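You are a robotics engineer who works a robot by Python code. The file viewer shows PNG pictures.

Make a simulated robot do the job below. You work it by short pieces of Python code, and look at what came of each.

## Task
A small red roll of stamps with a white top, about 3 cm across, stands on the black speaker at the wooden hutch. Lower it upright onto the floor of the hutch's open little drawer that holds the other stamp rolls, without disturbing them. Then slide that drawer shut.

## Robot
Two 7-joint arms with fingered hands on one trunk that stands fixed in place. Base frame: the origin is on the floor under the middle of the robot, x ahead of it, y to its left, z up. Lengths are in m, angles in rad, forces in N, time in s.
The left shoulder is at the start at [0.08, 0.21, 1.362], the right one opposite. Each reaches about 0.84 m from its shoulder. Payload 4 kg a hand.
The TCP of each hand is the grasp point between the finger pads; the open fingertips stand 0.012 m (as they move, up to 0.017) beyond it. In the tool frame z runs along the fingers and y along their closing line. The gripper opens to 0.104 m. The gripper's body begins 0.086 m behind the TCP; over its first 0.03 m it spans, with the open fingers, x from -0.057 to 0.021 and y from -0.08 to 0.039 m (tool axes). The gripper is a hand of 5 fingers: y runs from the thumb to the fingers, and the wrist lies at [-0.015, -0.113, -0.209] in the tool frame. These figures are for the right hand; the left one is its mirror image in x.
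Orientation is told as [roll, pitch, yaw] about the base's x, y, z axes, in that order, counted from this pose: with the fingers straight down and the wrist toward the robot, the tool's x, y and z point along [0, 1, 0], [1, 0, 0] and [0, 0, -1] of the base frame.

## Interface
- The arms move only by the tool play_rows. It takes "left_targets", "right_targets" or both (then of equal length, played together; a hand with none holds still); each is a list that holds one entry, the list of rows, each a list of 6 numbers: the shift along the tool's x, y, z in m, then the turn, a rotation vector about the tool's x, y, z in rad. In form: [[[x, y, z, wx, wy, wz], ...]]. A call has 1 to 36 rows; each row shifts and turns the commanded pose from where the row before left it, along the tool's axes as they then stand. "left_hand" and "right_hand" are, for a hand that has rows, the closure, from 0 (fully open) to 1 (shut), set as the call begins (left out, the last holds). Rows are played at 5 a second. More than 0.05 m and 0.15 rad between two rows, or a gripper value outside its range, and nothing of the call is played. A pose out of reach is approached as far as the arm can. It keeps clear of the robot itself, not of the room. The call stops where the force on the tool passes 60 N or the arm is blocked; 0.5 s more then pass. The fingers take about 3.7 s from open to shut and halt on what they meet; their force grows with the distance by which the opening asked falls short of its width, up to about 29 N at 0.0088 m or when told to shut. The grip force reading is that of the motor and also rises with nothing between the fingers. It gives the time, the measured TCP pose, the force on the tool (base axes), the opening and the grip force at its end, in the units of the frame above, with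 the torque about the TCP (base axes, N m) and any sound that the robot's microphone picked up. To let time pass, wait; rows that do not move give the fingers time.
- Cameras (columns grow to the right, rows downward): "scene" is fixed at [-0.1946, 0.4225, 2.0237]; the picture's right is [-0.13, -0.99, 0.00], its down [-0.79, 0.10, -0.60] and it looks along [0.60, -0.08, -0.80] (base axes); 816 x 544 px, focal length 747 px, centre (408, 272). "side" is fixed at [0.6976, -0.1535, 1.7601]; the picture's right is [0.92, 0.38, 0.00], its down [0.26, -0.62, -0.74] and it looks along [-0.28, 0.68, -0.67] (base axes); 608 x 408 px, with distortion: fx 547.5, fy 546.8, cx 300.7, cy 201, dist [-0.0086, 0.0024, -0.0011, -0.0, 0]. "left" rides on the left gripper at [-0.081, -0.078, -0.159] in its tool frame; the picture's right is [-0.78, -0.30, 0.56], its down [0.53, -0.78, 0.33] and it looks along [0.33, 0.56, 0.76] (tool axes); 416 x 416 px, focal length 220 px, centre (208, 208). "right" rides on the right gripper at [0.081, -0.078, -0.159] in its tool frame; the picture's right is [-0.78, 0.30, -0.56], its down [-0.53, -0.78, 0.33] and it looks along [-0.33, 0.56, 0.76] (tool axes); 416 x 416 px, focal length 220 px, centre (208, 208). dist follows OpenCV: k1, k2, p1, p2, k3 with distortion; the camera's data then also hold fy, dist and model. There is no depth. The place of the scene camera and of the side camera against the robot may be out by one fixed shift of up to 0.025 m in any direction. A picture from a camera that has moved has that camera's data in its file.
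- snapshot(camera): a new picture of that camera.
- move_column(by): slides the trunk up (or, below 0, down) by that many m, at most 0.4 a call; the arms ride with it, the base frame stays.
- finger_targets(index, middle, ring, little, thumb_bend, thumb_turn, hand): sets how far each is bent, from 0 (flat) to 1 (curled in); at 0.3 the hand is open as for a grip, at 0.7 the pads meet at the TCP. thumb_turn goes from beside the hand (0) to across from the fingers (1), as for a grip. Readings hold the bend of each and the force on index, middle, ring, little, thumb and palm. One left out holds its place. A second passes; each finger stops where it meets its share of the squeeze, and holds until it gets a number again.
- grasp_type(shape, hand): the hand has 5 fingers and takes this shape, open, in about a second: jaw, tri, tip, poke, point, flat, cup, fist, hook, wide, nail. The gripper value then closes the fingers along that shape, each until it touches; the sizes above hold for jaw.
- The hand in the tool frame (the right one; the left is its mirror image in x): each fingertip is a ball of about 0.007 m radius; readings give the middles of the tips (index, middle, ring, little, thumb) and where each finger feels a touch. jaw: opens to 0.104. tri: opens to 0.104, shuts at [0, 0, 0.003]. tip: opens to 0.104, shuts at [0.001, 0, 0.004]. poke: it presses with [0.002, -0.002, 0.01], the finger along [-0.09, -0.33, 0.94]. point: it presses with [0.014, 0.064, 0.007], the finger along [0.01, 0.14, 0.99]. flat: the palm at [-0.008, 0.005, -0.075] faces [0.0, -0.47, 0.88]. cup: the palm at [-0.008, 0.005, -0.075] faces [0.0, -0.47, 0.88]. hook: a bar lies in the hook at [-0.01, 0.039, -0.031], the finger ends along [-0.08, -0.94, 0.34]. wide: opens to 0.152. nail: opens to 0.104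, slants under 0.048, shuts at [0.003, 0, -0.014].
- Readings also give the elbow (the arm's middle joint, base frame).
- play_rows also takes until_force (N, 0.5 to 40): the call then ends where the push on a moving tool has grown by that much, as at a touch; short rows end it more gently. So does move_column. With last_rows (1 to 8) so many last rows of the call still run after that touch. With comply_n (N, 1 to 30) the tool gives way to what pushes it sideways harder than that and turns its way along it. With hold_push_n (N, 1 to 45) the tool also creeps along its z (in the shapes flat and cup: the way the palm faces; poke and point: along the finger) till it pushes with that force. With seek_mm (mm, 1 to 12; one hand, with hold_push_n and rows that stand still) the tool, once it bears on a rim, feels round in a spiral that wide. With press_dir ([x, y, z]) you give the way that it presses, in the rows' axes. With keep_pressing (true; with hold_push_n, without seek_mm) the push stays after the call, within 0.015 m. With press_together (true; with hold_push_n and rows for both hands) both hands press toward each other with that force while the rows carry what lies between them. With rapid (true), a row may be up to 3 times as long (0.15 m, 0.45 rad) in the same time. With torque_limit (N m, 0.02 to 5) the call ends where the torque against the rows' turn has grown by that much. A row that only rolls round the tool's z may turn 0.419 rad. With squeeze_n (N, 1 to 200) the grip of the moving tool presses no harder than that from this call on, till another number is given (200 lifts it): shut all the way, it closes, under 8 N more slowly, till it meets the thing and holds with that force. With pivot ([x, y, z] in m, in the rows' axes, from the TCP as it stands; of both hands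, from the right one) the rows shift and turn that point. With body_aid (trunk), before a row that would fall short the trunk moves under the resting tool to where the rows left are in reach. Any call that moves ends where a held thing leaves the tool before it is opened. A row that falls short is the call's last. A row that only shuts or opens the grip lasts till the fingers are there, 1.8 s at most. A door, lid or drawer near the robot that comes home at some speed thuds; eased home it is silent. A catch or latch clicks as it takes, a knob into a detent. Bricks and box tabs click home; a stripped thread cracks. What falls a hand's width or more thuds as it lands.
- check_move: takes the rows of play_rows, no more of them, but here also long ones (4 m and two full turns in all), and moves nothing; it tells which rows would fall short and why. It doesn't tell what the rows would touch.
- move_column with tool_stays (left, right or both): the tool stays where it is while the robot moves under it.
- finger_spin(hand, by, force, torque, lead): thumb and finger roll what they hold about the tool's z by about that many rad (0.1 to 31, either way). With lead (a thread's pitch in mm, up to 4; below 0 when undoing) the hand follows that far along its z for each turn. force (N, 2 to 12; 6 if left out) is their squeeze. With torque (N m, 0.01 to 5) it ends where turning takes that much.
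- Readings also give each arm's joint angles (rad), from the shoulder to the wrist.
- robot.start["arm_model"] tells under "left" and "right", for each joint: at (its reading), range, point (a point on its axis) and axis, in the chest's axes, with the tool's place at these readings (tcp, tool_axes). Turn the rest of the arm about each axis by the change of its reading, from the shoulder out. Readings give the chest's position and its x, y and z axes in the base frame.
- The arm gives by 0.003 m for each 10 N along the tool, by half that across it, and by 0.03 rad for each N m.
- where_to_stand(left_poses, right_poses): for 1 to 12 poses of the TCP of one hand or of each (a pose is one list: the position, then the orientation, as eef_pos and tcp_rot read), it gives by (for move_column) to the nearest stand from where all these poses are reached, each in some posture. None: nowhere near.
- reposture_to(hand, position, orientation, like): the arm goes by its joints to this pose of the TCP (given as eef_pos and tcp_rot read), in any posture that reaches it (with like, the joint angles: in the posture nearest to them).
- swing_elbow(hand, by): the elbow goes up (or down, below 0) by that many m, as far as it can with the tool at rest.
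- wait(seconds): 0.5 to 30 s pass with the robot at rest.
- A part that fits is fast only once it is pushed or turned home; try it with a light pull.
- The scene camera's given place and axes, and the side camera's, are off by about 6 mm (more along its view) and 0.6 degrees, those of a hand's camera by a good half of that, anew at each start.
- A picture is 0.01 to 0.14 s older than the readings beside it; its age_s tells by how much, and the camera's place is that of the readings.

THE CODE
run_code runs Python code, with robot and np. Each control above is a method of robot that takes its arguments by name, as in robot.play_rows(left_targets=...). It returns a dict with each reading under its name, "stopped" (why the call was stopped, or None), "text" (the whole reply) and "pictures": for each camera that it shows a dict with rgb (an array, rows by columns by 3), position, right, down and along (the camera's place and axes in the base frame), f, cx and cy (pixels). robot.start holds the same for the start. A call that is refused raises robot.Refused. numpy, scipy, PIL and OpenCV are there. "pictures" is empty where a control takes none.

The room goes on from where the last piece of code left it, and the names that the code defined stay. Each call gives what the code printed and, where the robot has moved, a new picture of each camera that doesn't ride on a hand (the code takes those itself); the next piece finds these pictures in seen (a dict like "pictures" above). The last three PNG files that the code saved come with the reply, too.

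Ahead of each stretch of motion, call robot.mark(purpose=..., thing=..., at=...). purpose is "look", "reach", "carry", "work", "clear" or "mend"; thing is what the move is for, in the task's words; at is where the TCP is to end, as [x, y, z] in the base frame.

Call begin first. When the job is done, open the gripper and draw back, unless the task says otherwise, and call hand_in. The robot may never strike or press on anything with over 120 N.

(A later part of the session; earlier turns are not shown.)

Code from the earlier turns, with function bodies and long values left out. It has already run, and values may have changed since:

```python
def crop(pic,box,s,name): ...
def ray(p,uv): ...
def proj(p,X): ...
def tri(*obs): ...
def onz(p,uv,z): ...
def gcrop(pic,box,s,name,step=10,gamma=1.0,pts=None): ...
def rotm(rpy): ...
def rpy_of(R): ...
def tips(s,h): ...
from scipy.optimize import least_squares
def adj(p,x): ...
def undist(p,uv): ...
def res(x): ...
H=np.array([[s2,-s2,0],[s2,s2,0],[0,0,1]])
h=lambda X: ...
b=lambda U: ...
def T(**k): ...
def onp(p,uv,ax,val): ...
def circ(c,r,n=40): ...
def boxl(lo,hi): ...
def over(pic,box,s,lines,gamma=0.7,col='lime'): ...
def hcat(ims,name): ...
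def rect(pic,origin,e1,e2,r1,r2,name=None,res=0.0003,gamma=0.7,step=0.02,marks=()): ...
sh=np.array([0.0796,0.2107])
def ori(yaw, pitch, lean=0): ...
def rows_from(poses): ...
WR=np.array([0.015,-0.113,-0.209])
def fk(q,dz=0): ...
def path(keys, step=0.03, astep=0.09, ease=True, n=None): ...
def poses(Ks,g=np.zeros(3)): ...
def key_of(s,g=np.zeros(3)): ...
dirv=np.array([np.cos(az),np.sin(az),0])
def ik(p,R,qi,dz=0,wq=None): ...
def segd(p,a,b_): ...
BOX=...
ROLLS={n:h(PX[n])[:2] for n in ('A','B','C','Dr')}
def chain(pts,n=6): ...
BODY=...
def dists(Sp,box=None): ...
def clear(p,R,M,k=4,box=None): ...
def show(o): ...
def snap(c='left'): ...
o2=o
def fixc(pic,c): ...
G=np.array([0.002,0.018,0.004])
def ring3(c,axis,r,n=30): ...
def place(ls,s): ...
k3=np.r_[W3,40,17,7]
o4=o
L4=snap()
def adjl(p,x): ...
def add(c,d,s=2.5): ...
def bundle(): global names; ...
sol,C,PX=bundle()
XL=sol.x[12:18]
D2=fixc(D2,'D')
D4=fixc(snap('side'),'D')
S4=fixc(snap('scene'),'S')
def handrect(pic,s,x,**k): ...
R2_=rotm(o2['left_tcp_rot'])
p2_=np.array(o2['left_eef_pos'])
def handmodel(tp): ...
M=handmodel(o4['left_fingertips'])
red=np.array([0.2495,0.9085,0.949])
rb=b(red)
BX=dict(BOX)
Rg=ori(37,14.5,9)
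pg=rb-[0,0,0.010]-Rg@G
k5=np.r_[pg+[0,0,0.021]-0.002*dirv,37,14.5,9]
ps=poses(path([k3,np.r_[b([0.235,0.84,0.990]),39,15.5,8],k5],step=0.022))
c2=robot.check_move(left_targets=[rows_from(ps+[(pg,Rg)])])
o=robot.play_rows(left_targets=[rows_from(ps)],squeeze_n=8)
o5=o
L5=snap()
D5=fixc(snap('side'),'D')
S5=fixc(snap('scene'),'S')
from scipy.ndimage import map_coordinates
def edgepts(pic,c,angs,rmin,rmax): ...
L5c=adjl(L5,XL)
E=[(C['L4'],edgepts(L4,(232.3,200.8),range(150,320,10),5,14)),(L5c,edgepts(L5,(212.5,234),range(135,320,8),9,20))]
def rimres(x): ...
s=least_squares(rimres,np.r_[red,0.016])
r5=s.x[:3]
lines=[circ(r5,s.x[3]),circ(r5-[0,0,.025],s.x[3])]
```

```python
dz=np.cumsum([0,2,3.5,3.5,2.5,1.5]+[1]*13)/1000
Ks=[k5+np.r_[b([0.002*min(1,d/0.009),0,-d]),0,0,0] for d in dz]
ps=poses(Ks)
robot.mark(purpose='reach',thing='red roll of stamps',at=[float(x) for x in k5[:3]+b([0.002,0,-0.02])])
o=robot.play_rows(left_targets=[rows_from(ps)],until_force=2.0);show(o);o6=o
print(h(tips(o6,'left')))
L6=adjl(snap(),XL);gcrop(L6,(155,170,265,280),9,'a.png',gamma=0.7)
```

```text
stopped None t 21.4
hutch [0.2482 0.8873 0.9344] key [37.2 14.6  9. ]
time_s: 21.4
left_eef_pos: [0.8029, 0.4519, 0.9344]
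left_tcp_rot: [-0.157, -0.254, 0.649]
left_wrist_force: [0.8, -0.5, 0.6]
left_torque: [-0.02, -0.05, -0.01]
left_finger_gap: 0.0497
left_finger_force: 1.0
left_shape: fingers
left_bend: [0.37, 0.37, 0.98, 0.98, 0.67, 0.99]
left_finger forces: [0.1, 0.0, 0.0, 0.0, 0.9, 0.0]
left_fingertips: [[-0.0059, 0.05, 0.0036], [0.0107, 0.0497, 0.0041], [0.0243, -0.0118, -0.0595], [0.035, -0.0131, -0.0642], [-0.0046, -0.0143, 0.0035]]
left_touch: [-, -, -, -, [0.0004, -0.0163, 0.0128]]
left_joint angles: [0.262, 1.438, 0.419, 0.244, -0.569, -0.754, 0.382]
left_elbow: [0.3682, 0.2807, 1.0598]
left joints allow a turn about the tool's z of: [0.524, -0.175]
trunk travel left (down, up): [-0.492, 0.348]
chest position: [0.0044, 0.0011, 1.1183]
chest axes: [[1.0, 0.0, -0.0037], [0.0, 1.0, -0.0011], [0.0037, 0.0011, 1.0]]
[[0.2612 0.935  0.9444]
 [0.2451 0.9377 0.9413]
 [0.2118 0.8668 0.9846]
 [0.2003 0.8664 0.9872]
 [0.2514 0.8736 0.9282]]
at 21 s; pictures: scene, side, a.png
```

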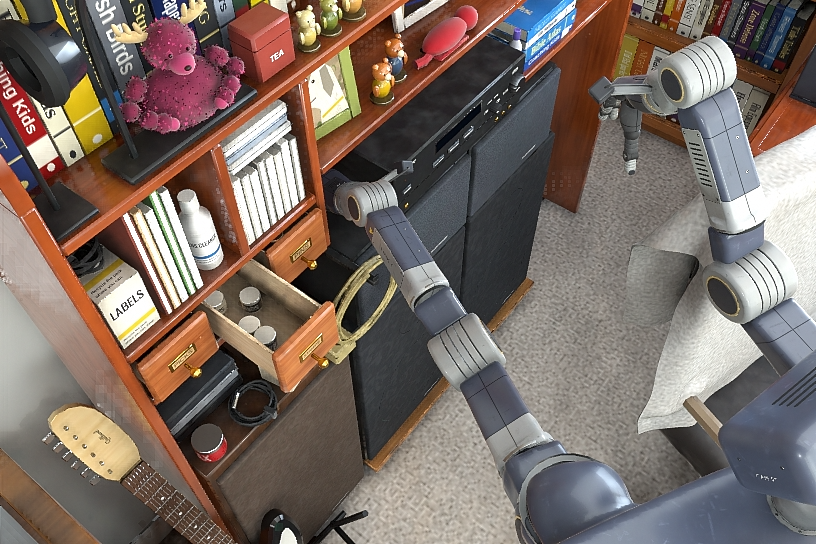

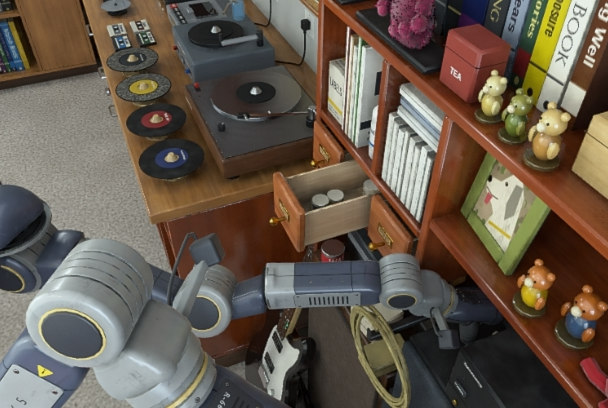

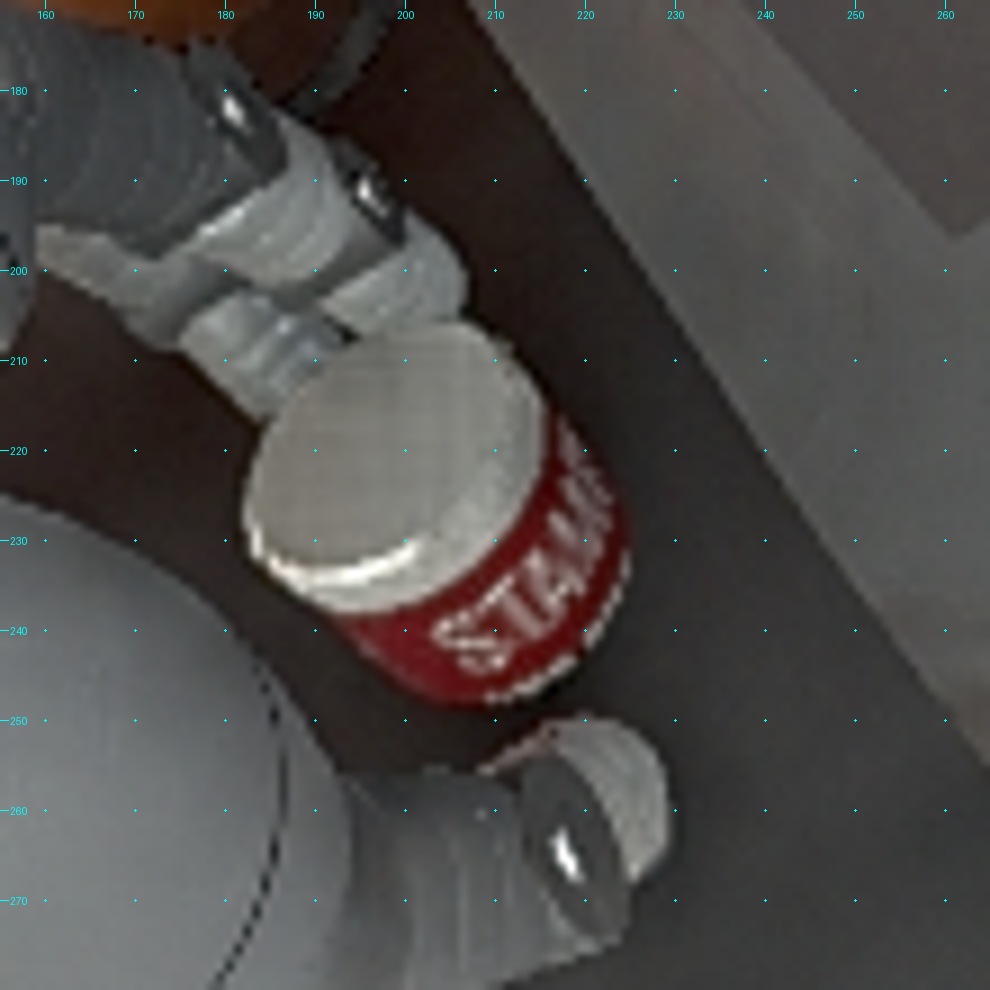

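```python
R6=rotm(o6['left_tcp_rot']);p6=np.array(o6['left_eef_pos'])
print('touch',h(p6+R6@[0.0004,-0.0163,0.0128]))
top6=[(182,226),(183,221),(185.5,215.8),(190,211),(195,207.5),(203,205.3),(208,206.3),(211.5,209.5),(213.5,215),(210.5,223.5),(203,230.5),(194,233.8),(186,232.5)]
bot6=[(203,247),(208,248.3),(213,247.3),(218,244.3),(222,239),(224.8,232.5),(224.5,226.5)]
def fitz(p,pts,z):
    s1=least_squares(lambda x:[(np.linalg.norm(onp(p,uv,2,z)[:2]-x[:2])-x[2])*1000 for uv in pts],np.r_[np.mean([onp(p,uv,2,z)[:2] for uv in pts],0),.016]);return s1.x
for z in (0.943,0.945,0.947,0.949): print(z,fitz(L6,top6,z),fitz(L5c,E[1][1],z))
for z in (0.918,0.92,0.922): print('bot',z,fitz(L6,bot6,z))
print(tri((L6,(198,219.7)),(L5c,(212.5,234)))[0]@H.T)
```

```text
touch [0.2481 0.8746 0.918 ]
0.943 [0.2515 0.9145 0.017 ] [0.2523 0.9129 0.0167]
0.945 [0.252  0.9122 0.0167] [0.2527 0.911  0.0165]
0.947 [0.2526 0.9099 0.0165] [0.2531 0.9091 0.0163]
0.949 [0.2531 0.9076 0.0162] [0.2536 0.9072 0.0161]
bot 0.918 [0.2521 0.9116 0.0154]
bot 0.92 [0.2526 0.9097 0.0152]
bot 0.922 [0.253  0.9078 0.015 ]
[0.253  0.9086 0.947 ]
at 21 s; pictures: none, as the robot has not moved
```

```python
red=np.array([0.2523,0.911,0.946]);rb=b(red)
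print('roll in tool',R6.T@(rb-[0,0,0.011]-p6))
k6=Ks[-1]
R7=ori(37,15.5,9);G7=np.array([0.001,0.014,0.004])
p7=rb-R7@G7
p7[2]=0.9292-(R7@[-0.004,-0.012,0.0044])[2]
k7=np.r_[p7,37,15.5,9]
print(h(k6[:3]),h(p7),np.linalg.norm((p7+R7@WR)[:2]-sh),np.linalg.norm((p6+R6@WR)[:2]-sh),clear(p7,R7,M,7))
ps=poses([k6,k6+(k7-k6)*0.35+[0,0,0.001,0,0,0],k6+(k7-k6)*0.75+[0,0,0.0005,0,0,0],k7])
c2=robot.check_move(left_targets=[rows_from(ps)]);print(c2['text'])
assert c2['text'].startswith('every')
robot.mark(purpose='reach',thing='red roll of stamps',at=[float(x) for x in p7])
o=robot.play_rows(left_targets=[rows_from(ps)]);show(o);o7=o;kc=k7
L7=adjl(snap(),XL)
if np.linalg.norm(np.array(o['left_eef_pos'])-p7)<0.003:
    o=robot.finger_targets(index=0.58,middle=0.58,thumb_bend=0.73,thumb_turn=1.0,hand='left');show(o);o8=o
L8=adjl(snap(),XL)
hcat([over(L7,(155,175,255,280),7,[]),over(L8,(155,175,255,280),7,[])],'a.png')
```

```text
roll in tool [0.     0.0234 0.0055]
[0.2494 0.8882 0.9336] [0.2506 0.8965 0.936 ] 0.6017667844854998 0.5950964902117946 [(-4, 'thumb-speaker'), (9, 'cam-receiver'), (11, 'middle-speaker'), (14, 'index-speaker'), (16, 'index-receiver'), (22, 'palm-receiver'), (24, 'thumb-receiver')]
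every row is in reach
left fingertips at the last pose, as now bent (base frame): [[0.853, 0.481, 0.946], [0.844, 0.495, 0.943], [0.769, 0.467, 0.986], [0.762, 0.476, 0.988], [0.803, 0.445, 0.928]]
stopped None t 22.5
hutch [0.2505 0.8964 0.9351] key [37.1 15.2  8.9]
time_s: 22.5
left_eef_pos: [0.811, 0.4567, 0.9351]
left_tcp_rot: [-0.155, -0.265, 0.647]
left_wrist_force: [0.6, 0.3, 0.4]
left_torque: [0.01, -0.01, 0.02]
left_finger_gap: 0.0455
left_finger_force: 0.1
left_shape: fingers
left_bend: [0.37, 0.37, 0.98, 0.98, 0.67, 0.98]
left_finger forces: [0.1, 0.0, 0.0, 0.0, 0.0, 0.0]
left_fingertips: [[-0.0059, 0.05, 0.0036], [0.0107, 0.0497, 0.0041], [0.0243, -0.0118, -0.0595], [0.035, -0.0131, -0.0642], [-0.0062, -0.0099, 0.0019]]
left_joint angles: [0.298, 1.51, 0.394, 0.086, -0.597, -0.681, 0.445]
left_elbow: [0.3655, 0.292, 1.0828]
left joints allow a turn about the tool's z of: [0.349, 0.0]
trunk travel left (down, up): [-0.492, 0.348]
chest position: [0.0044, 0.0012, 1.1183]
chest axes: [[1.0, 0.0, -0.0037], [0.0, 1.0, -0.0012], [0.0037, 0.0012, 1.0]]
stopped None t 23.7
hutch [0.2505 0.8963 0.9353] key [37.1 15.2  8.9]
time_s: 23.7
left_eef_pos: [0.8109, 0.4567, 0.9353]
left_tcp_rot: [-0.155, -0.265, 0.647]
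left_wrist_force: [-0.8, -0.2, 1.8]
left_mean force: [0.12, 0.02, 0.28]
left_torque: [0.01, 0.05, 0.0]
left_finger_gap: 0.0267
left_finger_force: 4.5
left_shape: fingers
left_bend: [0.45, 0.45, 0.98, 0.98, 0.72, 1.0]
left_finger forces: [2.8, 2.1, 0.1, 0.0, 3.8, 0.0]
left_fingertips: [[-0.0072, 0.0388, 0.0045], [0.0114, 0.0398, 0.0041], [0.0243, -0.0118, -0.0595], [0.035, -0.0131, -0.0642], [-0.0019, -0.0018, -0.0002]]
left_touch: [[-0.005, 0.0357, 0.0011], [0.0092, 0.0337, 0.0026], -, -, [-0.0003, 0.0041, 0.0012]]
left_joint angles: [0.298, 1.51, 0.396, 0.087, -0.597, -0.681, 0.443]
left_elbow: [0.3655, 0.292, 1.0828]
trunk travel left (down, up): [-0.492, 0.348]
chest position: [0.0044, 0.0012, 1.1183]
chest axes: [[1.0, 0.0, -0.0036], [0.0, 1.0, -0.0012], [0.0036, 0.0012, 1.0]]
at 24 s; pictures: scene, side, a.png
```

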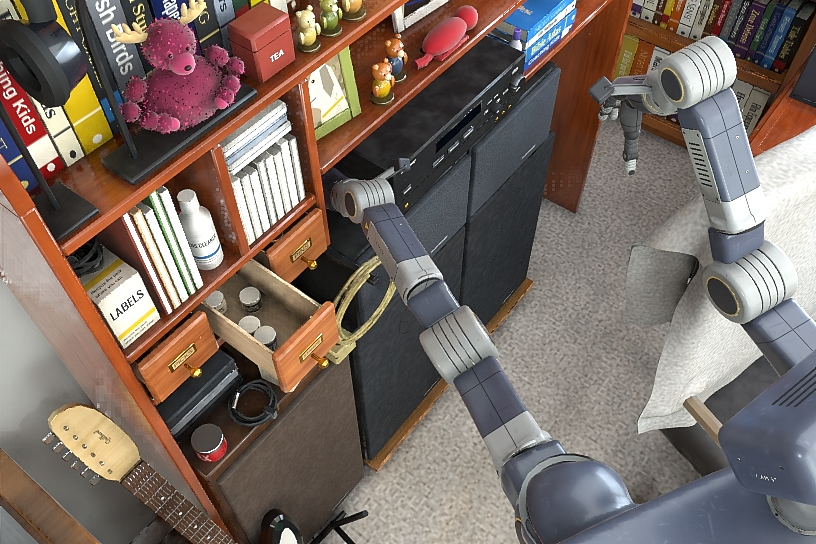

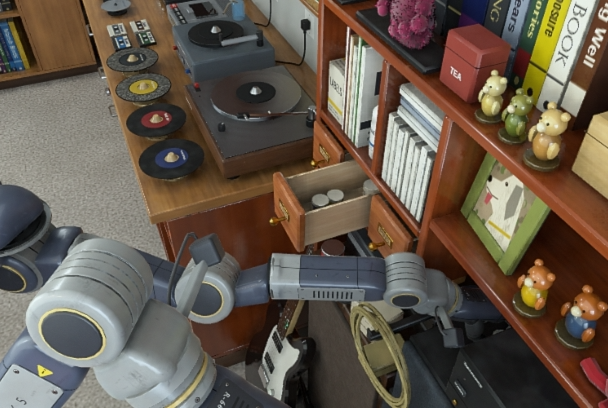

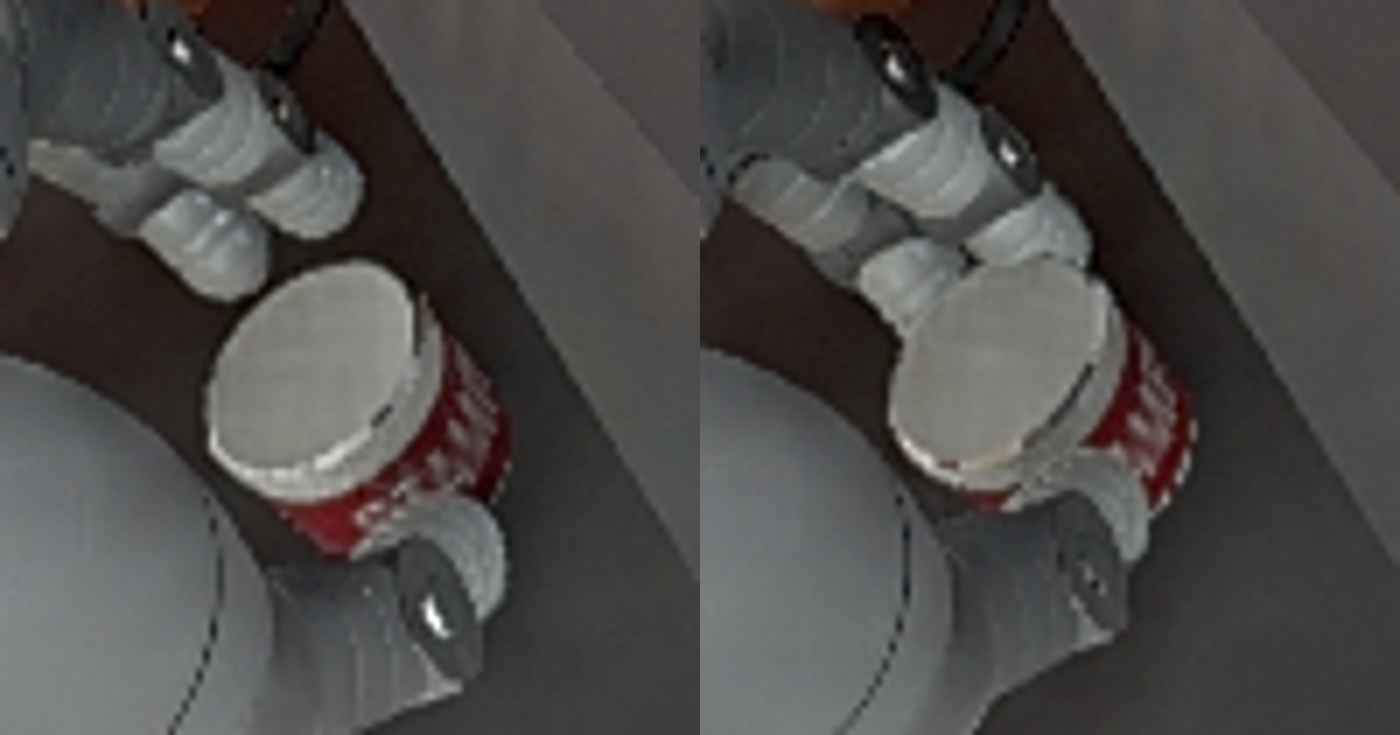

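```python
R8=rotm(o8['left_tcp_rot']);p8=np.array(o8['left_eef_pos'])
AXR=R8.T@[0,0,1.];GR=R8.T@(rb-[0,0,0.0135]-p8)+[0,0.004,0.001];print(AXR,GR)
def withroll(tp,c,ax):
    Mm=handmodel(tp);Mm['roll']=np.vstack([np.c_[ring3(c+ax*d,ax,0.0145,13),np.full(13,0.002)] for d in (-0.0115,0,0.0115)]);return Mm
M=withroll(o8['left_fingertips'],GR,AXR)
k9=np.r_[b([0.222,0.778,1.03]),40,15.5,8]
Ks=[k7,k7+np.r_[b([0,-0.0003,0.002]),0,0,0]]+list(path([k7+np.r_[b([-0.0003,-0.001,0.006]),0,0,0],k7+np.r_[b([-0.003,-0.010,0.024]),0,0,0],np.r_[b([0.235,0.84,0.992]),39,15.5,8.5],k9],step=0.024))
ps=poses(Ks)
for p,R in ps: print(h(p),clear(p,R,M,3))
c2=robot.check_move(left_targets=[rows_from(ps)]);assert c2['text'].startswith('every')
assert min(clear(p,R,M,1)[0][0] for p,R in ps[4:])>12
robot.mark(purpose='carry',thing='red roll of stamps',at=[float(x) for x in b([-0.05,0.715,1.04])])
o=robot.play_rows(left_targets=[rows_from(ps)]);show(o);o9=o;kc=k9
L9=adjl(snap(),XL);D9=fixc(snap('side'),'D');S9=fixc(snap('scene'),'S')
rl=[ring3(GR+AXR*0.0135,AXR,0.0165),ring3(GR-AXR*0.0135,AXR,0.0153)]
hcat([over(L9,(155,175,255,280),7,place(rl,o9)),over(D9,(400,270,490,360),8,place(rl,o9),gamma=0.55)],'a.png')
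```

```text
[-0.149   0.2619 -0.9535] [0.0012 0.0175 0.0075]
[0.2506 0.8965 0.936 ] [(-6, 'roll-speaker'), (2, 'thumb-speaker'), (8, 'middle-speaker')]
[0.2506 0.8962 0.938 ] [(-4, 'roll-speaker'), (4, 'thumb-speaker'), (10, 'middle-speaker')]
[0.2503 0.8955 0.942 ] [(0, 'roll-speaker'), (8, 'thumb-speaker'), (14, 'middle-speaker')]
[0.2494 0.8926 0.9492] [(7, 'roll-speaker'), (15, 'thumb-speaker'), (17, 'index-receiver')]
[0.2473 0.8853 0.9615] [(19, 'roll-speaker'), (20, 'index-receiver'), (21, 'roll-receiver')]
[0.2429 0.8698 0.9744] [(24, 'index-receiver'), (25, 'roll-receiver'), (27, 'palm-unitlow')]
[0.2378 0.851  0.9854] [(25, 'palm-unitlow'), (30, 'index-receiver'), (31, 'roll-receiver')]
[0.2333 0.833  0.9966] [(24, 'palm-unitlow'), (29, 'little-unitlow'), (29, 'palm-unit')]
[0.2293 0.8152 1.0078] [(22, 'palm-unitlow'), (25, 'little-unitlow'), (27, 'palm-unit')]
[0.2256 0.7972 1.0188] [(20, 'palm-unitlow'), (22, 'little-unitlow'), (24, 'palm-unit')]
[0.2232 0.7844 1.0263] [(19, 'palm-unitlow'), (20, 'little-unitlow'), (22, 'little-unit')]
[0.222 0.778 1.03 ] [(19, 'palm-unitlow'), (20, 'little-unitlow'), (22, 'little-unit')]
stopped None t 26.9
hutch [0.2213 0.7778 1.0281] key [40.  15.5  8. ]
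time_s: 26.9
left_eef_pos: [0.7065, 0.3935, 1.0281]
left_tcp_rot: [-0.139, -0.271, 0.698]
left_wrist_force: [0.9, 1.6, -0.9]
left_torque: [-0.02, -0.01, 0.01]
left_finger_gap: 0.0264
left_finger_force: 5.2
left_shape: fingers
left_bend: [0.45, 0.45, 0.98, 0.98, 0.73, 1.0]
left_finger forces: [3.1, 2.2, 0.1, 0.1, 4.8, 0.0]
left_fingertips: [[-0.0072, 0.0388, 0.0045], [0.0114, 0.0398, 0.0041], [0.0243, -0.0118, -0.0595], [0.035, -0.0131, -0.0642], [-0.0005, -0.0006, -0.0002]]
left_touch: [[-0.0041, 0.0347, 0.0006], [0.01, 0.0345, 0.0024], -, -, [0.0005, 0.0047, 0.0013]]
left_joint angles: [0.003, 1.232, 0.44, 1.112, -0.576, -1.309, 0.209]
left_elbow: [0.3583, 0.2014, 0.9991]
left joints allow a turn about the tool's z of: [1.571, -1.222]
trunk travel left (down, up): [-0.492, 0.348]
chest position: [0.0052, 0.0015, 1.1163]
chest axes: [[1.0, 0.0, -0.0036], [0.0, 1.0, -0.0009], [0.0036, 0.0009, 1.0]]
at 27 s; pictures: scene, side, a.png
```

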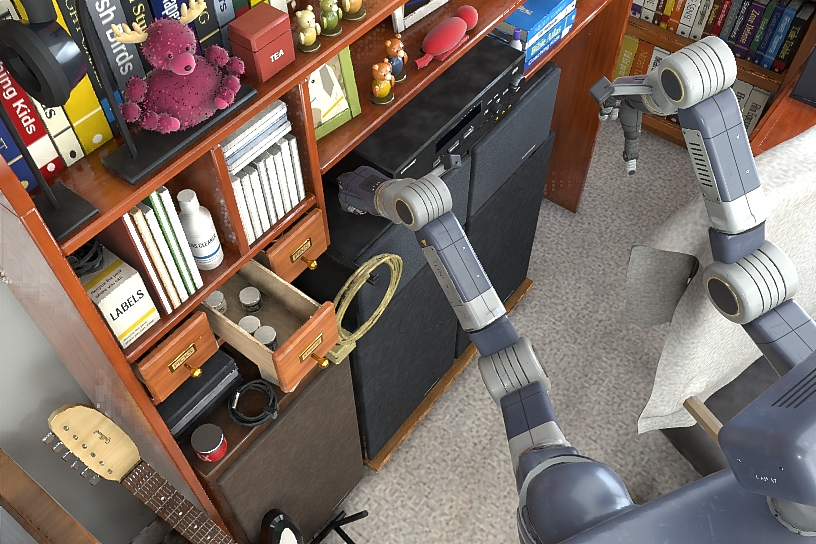

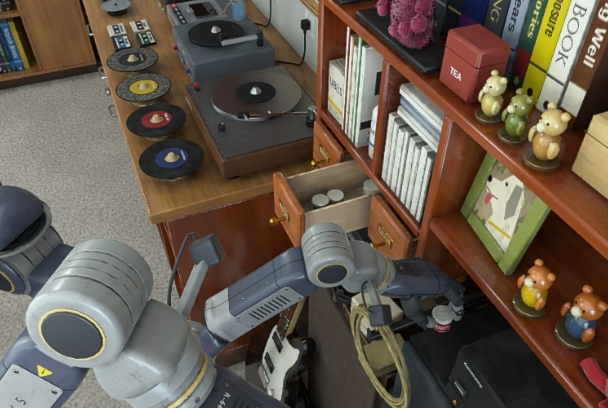

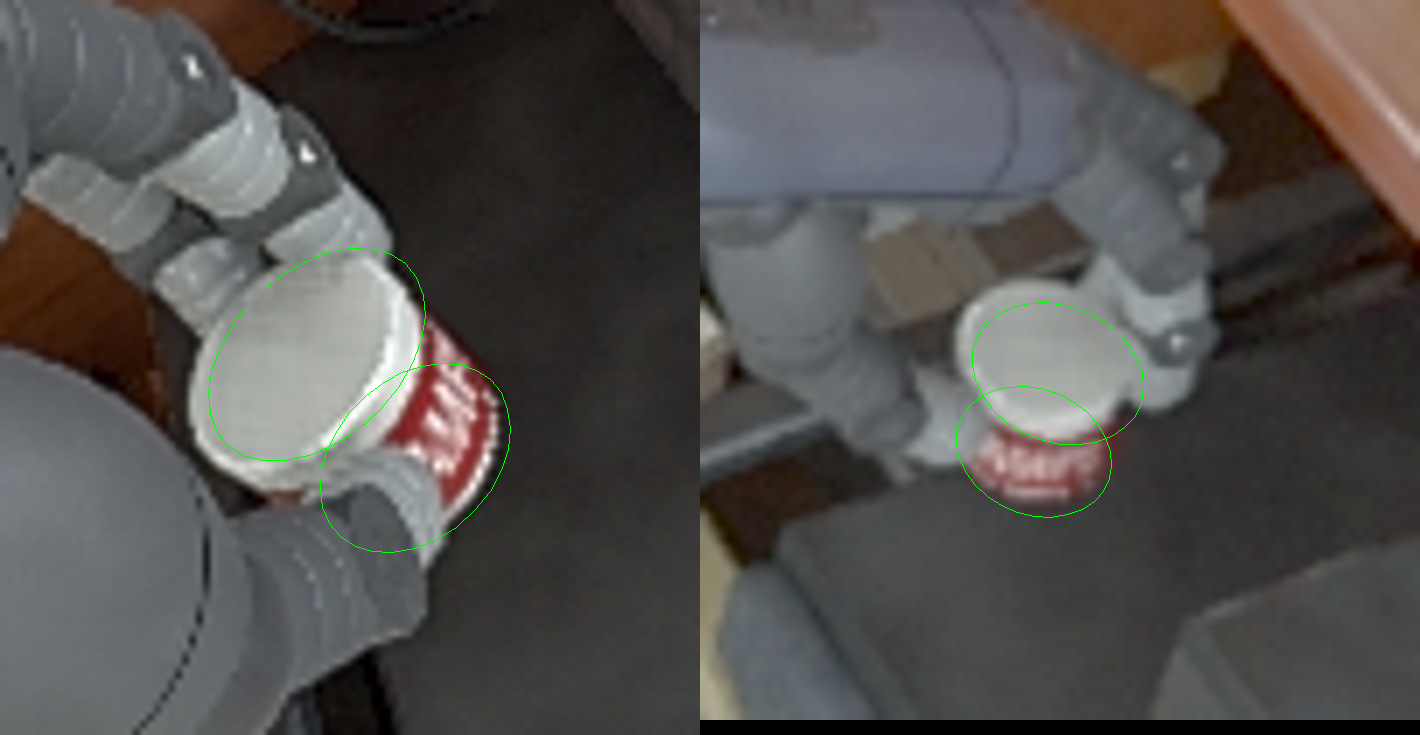

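```python
o=robot.move_column(by=0.245,tool_stays='both');show(o);o10=o
L10=adjl(snap(),XL);D10=fixc(snap('side'),'D');S10=fixc(snap('scene'),'S')
t10=tips(o10,'left')
gcrop(L10,(170,195,240,265),14,'a.png',gamma=0.8,step=5,pts=t10)
gcrop(D10,(415,295,470,345),18,'b.png',gamma=0.6,step=5,pts=t10)
```

```text
stopped None t 31.1
hutch [0.2207 0.7779 1.0282] key [40.  15.5  8. ]
time_s: 31.1
left_eef_pos: [0.7061, 0.394, 1.0282]
left_tcp_rot: [-0.139, -0.271, 0.698]
left_wrist_force: [0.3, 0.5, -0.2]
left_torque: [-0.01, 0.01, 0.01]
left_finger_gap: 0.0264
left_finger_force: 5.4
left_shape: fingers
left_bend: [0.45, 0.45, 0.98, 0.98, 0.73, 1.0]
left_finger forces: [2.9, 2.2, 0.0, 0.0, 5.0, 0.1]
left_fingertips: [[-0.0072, 0.0388, 0.0045], [0.0114, 0.0398, 0.0041], [0.0243, -0.0118, -0.0595], [0.035, -0.0131, -0.0642], [-0.0005, -0.0006, -0.0002]]
left_touch: [[-0.0043, 0.035, 0.0012], [0.01, 0.0337, 0.0034], -, -, [-0.0002, 0.0036, 0.001]]
left_joint angles: [-0.017, 0.794, 0.513, 0.998, -0.525, -0.796, 0.372]
left_elbow: [0.2826, 0.1973, 1.1369]
trunk travel left (down, up): [-0.737, 0.103]
chest position: [0.0042, 0.0015, 1.359]
chest axes: [[1.0, 0.0, -0.0033], [0.0, 1.0, -0.0009], [0.0033, 0.0009, 1.0]]
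at 31 s; pictures: scene, side, a.png, b.png
```

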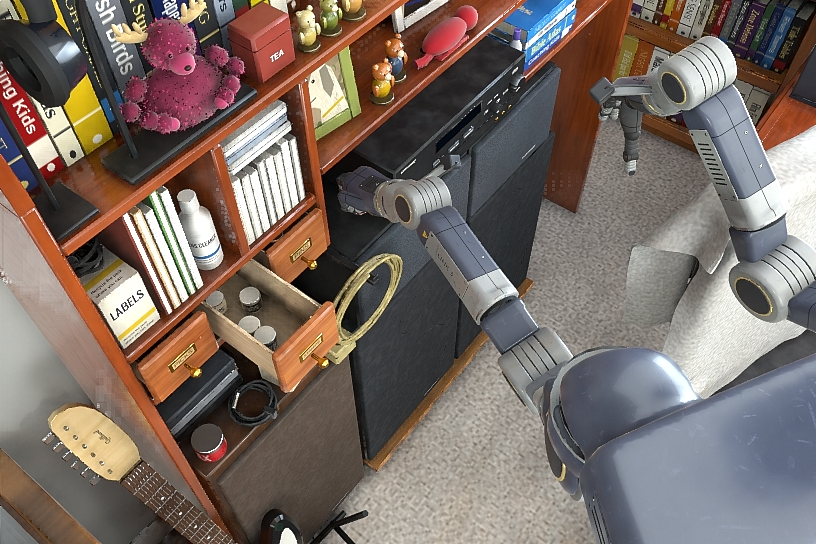

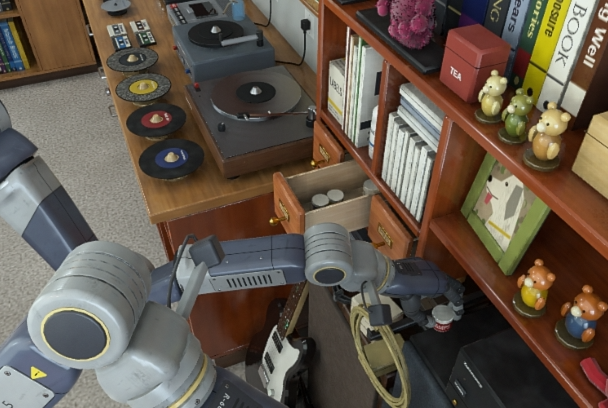

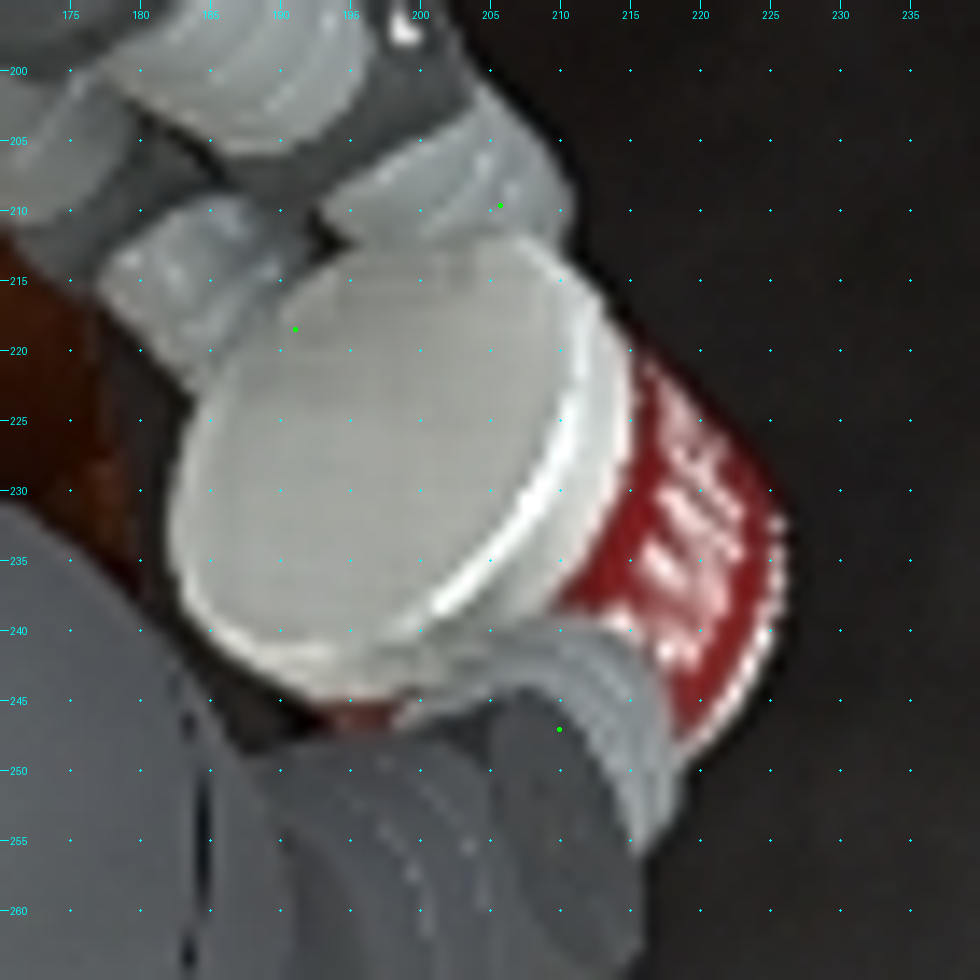

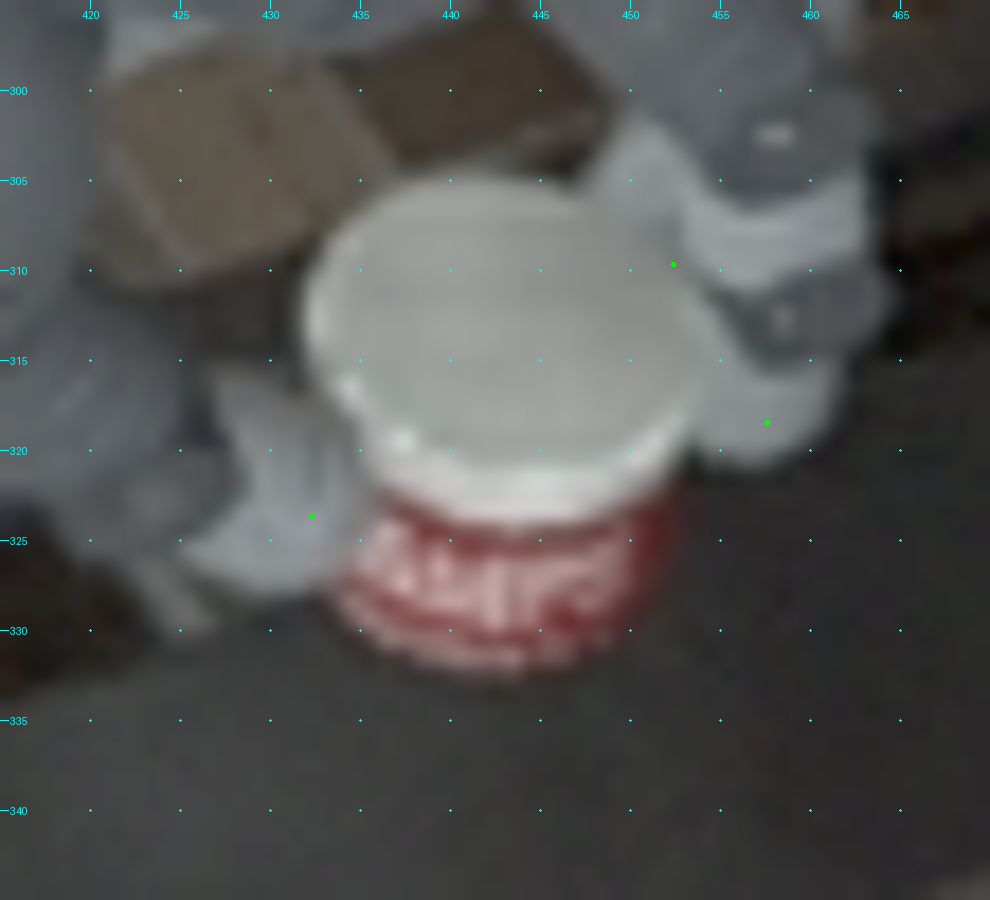

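```python
R10=rotm(o10['left_tcp_rot']);p10=np.array(o10['left_eef_pos'])
topL=[(182.1,233),(182.6,228),(184.3,223.5),(190.5,216.2),(195,213.3),(206,212),(210.5,215.5),(211.5,220),(210.3,226),(207,232),(202,237.7),(196,241),(190,241.7),(184.5,239.3)]
botL=[(225.8,232),(226,236),(225.2,240),(223.3,244),(220.5,247.8),(218.5,249.7)]
off=np.array([1.2,0.8])
topD=np.array([(432,312),(433,308.5),(436,305.9),(440.5,304.8),(445,305.3),(453.8,314),(452,318.5),(448,320.8),(443,321.2),(437.5,319.3),(434,316.5)])+off
botD=np.array([(433.5,328),(436,330.5),(440,332.1),(443.5,332.3),(447.5,331.3),(450.8,328.8),(452.3,325.5)])+off
def cdist(p,ring,pts):
    q=proj(p,ring);a=q[:-1];d=q[1:]-a;out=[]
    for x in np.array(pts):
        t=np.clip(((x-a)*d).sum(1)/(d*d).sum(1),0,1);e=x-a-t[:,None]*d;i=np.argmin((e*e).sum(1));out.append((d[i,0]*e[i,1]-d[i,1]*e[i,0])/np.linalg.norm(d[i]))
    return out
def axof(x): a=np.array([x[0],x[1],-1]);return a/np.linalg.norm(a)
def rr(x):
    a=axof(x[3:5]);tp=ring3(x[:3]+a*x[5]/2,a,x[6],90)@R10.T+p10;bt=ring3(x[:3]-a*x[5]/2,a,x[7],90)@R10.T+p10
    return np.r_[cdist(L10,tp,topL),cdist(L10,bt,botL),cdist(D10,tp,topD),cdist(D10,bt,botD),(x[7]-0.0153)*1000]
s=least_squares(rr,np.r_[GR,-0.15,0.27,0.026,0.0163,0.0153],x_scale=[.001]*3+[.05]*2+[.001]*3);print(s.x,np.abs(s.fun).mean())
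GR=s.x[:3];AXR=axof(s.x[3:5]);print('upright at pitch',np.degrees(np.arcsin(AXR[1])),'lean',np.degrees(np.arctan2(-AXR[0],-AXR[2])))
M=withroll(o10['left_fingertips'],GR,AXR)
marks=[(m[1],m[2],m[3]) for m in M['thumb'][::2]]
hcat([handrect(D10,o10,-0.005,marks=marks),handrect(L10,o10,-0.005,marks=marks)],'a.png')
dl=sum([boxl(*BOX[n]) for n in ('front','wallR','wallL','infront')],[])
for n in ROLLS: dl+=[circ(np.r_[ROLLS[n],1.0465],.0163)]
hcat([over(S10,(195,240,350,400),5.5,dl),over(D10,(262,140,392,240),6,dl)],'b.png')
```

```text
[ 0.0043  0.0198  0.0082 -0.0799  0.2141  0.0278  0.0163  0.0159] 0.2398928253086627
upright at pitch 12.0452373749917 lean 4.568362386586613
at 31 s; pictures: a.png, b.png
```

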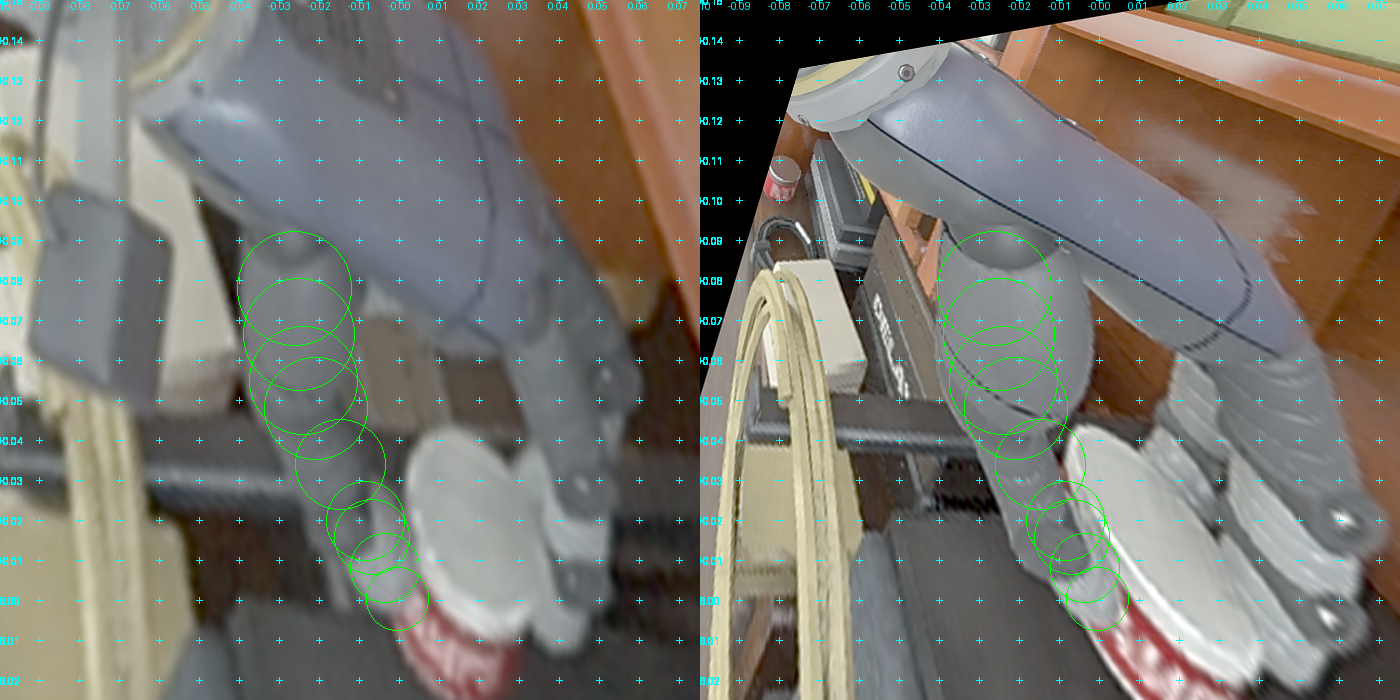

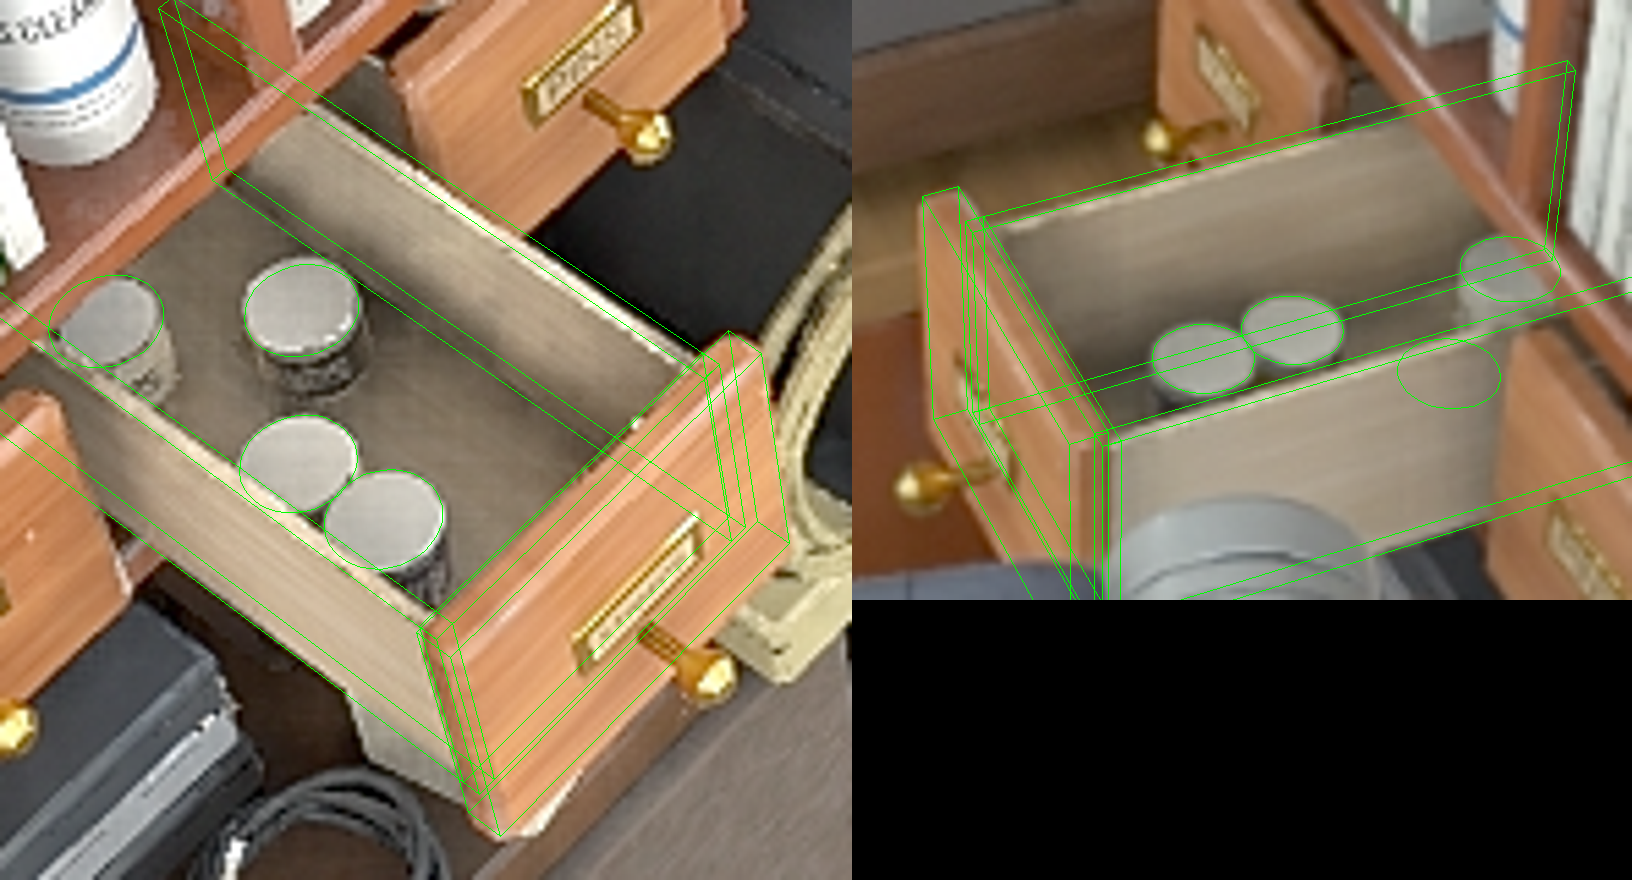

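```python
from scipy.optimize import minimize
GR=np.array([0.0033,0.0198,0.008])
BOX['front']=((-0.133,0.647,1.011),(-0.014,0.659,1.106))
for n in ('wallR','wallL','infront'): BOX[n]=(BOX[n][0],BOX[n][1][:2]+(1.095,))
BOX['infront']=((-0.128,0.659,1.015),(-0.019,0.664,1.095))
def mk(open_=0):
    tp=np.array(o10['left_fingertips']);tp[:2,1]+=0.005*open_;tp[4,1]-=0.005*open_
    Mm=withroll(tp,GR,AXR)
    Mm['thumb']=chain([np.r_[tp[4],0.008],np.r_[tp[4]+[-0.001,-0.0125,-0.017],0.0098],(-0.006,-0.026-0.001*open_,-0.055,0.0135),(-0.009,-0.0265,-0.0835,0.0145)])
    return Mm
M=mk();Mo=mk(1)
DB={n:BOX[n] for n in ('front','wallR','wallL','infront','unit','drR')}
def mind(p,R,Mm,box=DB):
    Sp=np.vstack(list(Mm.values()));return min(dists(np.c_[Sp[:,:3]@R.T+p,Sp[:,3]],box).values())
for pit in (12,10,8,6,4):
  for lean in (4.5,8):
    def f(x):
        R=ori(x[2],pit,lean);p=b([x[0]/1000,x[1]/1000,1.0335])-R@GR;return -1000*min(mind(p,R,Mo),mind(p+[0,0,0.02],R,Mo))
    s=minimize(f,[-51,735,45],method='Nelder-Mead',options=dict(xatol=0.1,fatol=0.02,initial_simplex=[[-51,735,45],[-48,735,45],[-51,739,45],[-51,735,50]]))
    R=ori(s.x[2],pit,lean);p=b([s.x[0]/1000,s.x[1]/1000,1.0335])-R@GR
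    print(pit,lean,s.x.round(1),round(-s.fun,1),clear(p,R,Mo,9,DB))
```

```text
12 4.5 [-54.1 743.6  49.3] 5.2 [(5, 'index-C'), (5, 'middle-C'), (5, 'thumb-infront'), (6, 'thumb-wallR'), (7, 'middle-B'), (8, 'thumb-front'), (9, 'roll-B'), (10, 'index-wallR'), (10, 'roll-A')]
12 8 [-53.6 743.8  50. ] 5.0 [(5, 'index-C'), (5, 'middle-C'), (5, 'thumb-infront'), (6, 'middle-B'), (6, 'palm-wallL'), (7, 'little-wallL'), (7, 'thumb-front'), (9, 'palm-front'), (9, 'roll-B')]
10 4.5 [-54.1 742.1  48.9] 6.2 [(6, 'index-C'), (6, 'middle-B'), (6, 'middle-C'), (6, 'thumb-infront'), (7, 'thumb-wallR'), (9, 'roll-A'), (9, 'roll-B'), (9, 'thumb-front'), (10, 'index-wallR')]
10 8 [-52.1 742.2  51.5] 6.3 [(6, 'index-C'), (6, 'middle-B'), (6, 'middle-C'), (6, 'thumb-infront'), (7, 'thumb-wallR'), (8, 'palm-wallL'), (9, 'little-wallL'), (9, 'thumb-front'), (10, 'roll-B')]
8 4.5 [-53.2 740.4  47.9] 7.1 [(7, 'middle-B'), (7, 'middle-C'), (7, 'thumb-infront'), (7, 'thumb-wallR'), (8, 'index-C'), (9, 'index-wallR'), (9, 'roll-A'), (10, 'roll-B'), (10, 'thumb-front')]
8 8 [-51.3 740.5  50.2] 7.1 [(7, 'middle-B'), (7, 'middle-C'), (7, 'thumb-infront'), (7, 'thumb-wallR'), (8, 'index-C'), (8, 'palm-wallL'), (9, 'little-wallL'), (9, 'roll-wallR'), (10, 'thumb-front')]
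6 4.5 [-52.6 739.   46.8] 7.9 [(8, 'middle-B'), (8, 'middle-C'), (8, 'thumb-infront'), (8, 'thumb-wallR'), (9, 'index-wallR'), (9, 'roll-A'), (10, 'index-C'), (11, 'palm-wallR'), (11, 'roll-B')]
6 8 [-50.6 739.   49. ] 7.9 [(8, 'middle-B'), (8, 'middle-C'), (8, 'palm-wallL'), (8, 'roll-wallR'), (8, 'thumb-infront'), (8, 'thumb-wallR'), (10, 'index-C'), (10, 'index-wallR'), (10, 'little-wallL')]
4 4.5 [-52.9 737.3  44.3] 8.4 [(8, 'index-wallR'), (8, 'middle-B'), (8, 'middle-C'), (8, 'roll-A'), (9, 'thumb-infront'), (11, 'index-C'), (11, 'palm-wallL'), (11, 'roll-wallR'), (11, 'thumb-wallR')]
4 8 [-50.5 737.4  47.5] 8.3 [(8, 'middle-B'), (8, 'palm-wallL'), (8, 'roll-wallR'), (9, 'little-wallL'), (9, 'middle-C'), (9, 'thumb-infront'), (9, 'thumb-wallR'), (10, 'index-wallR'), (11, 'index-C')]
at 31 s; pictures: none, as the robot has not moved
```

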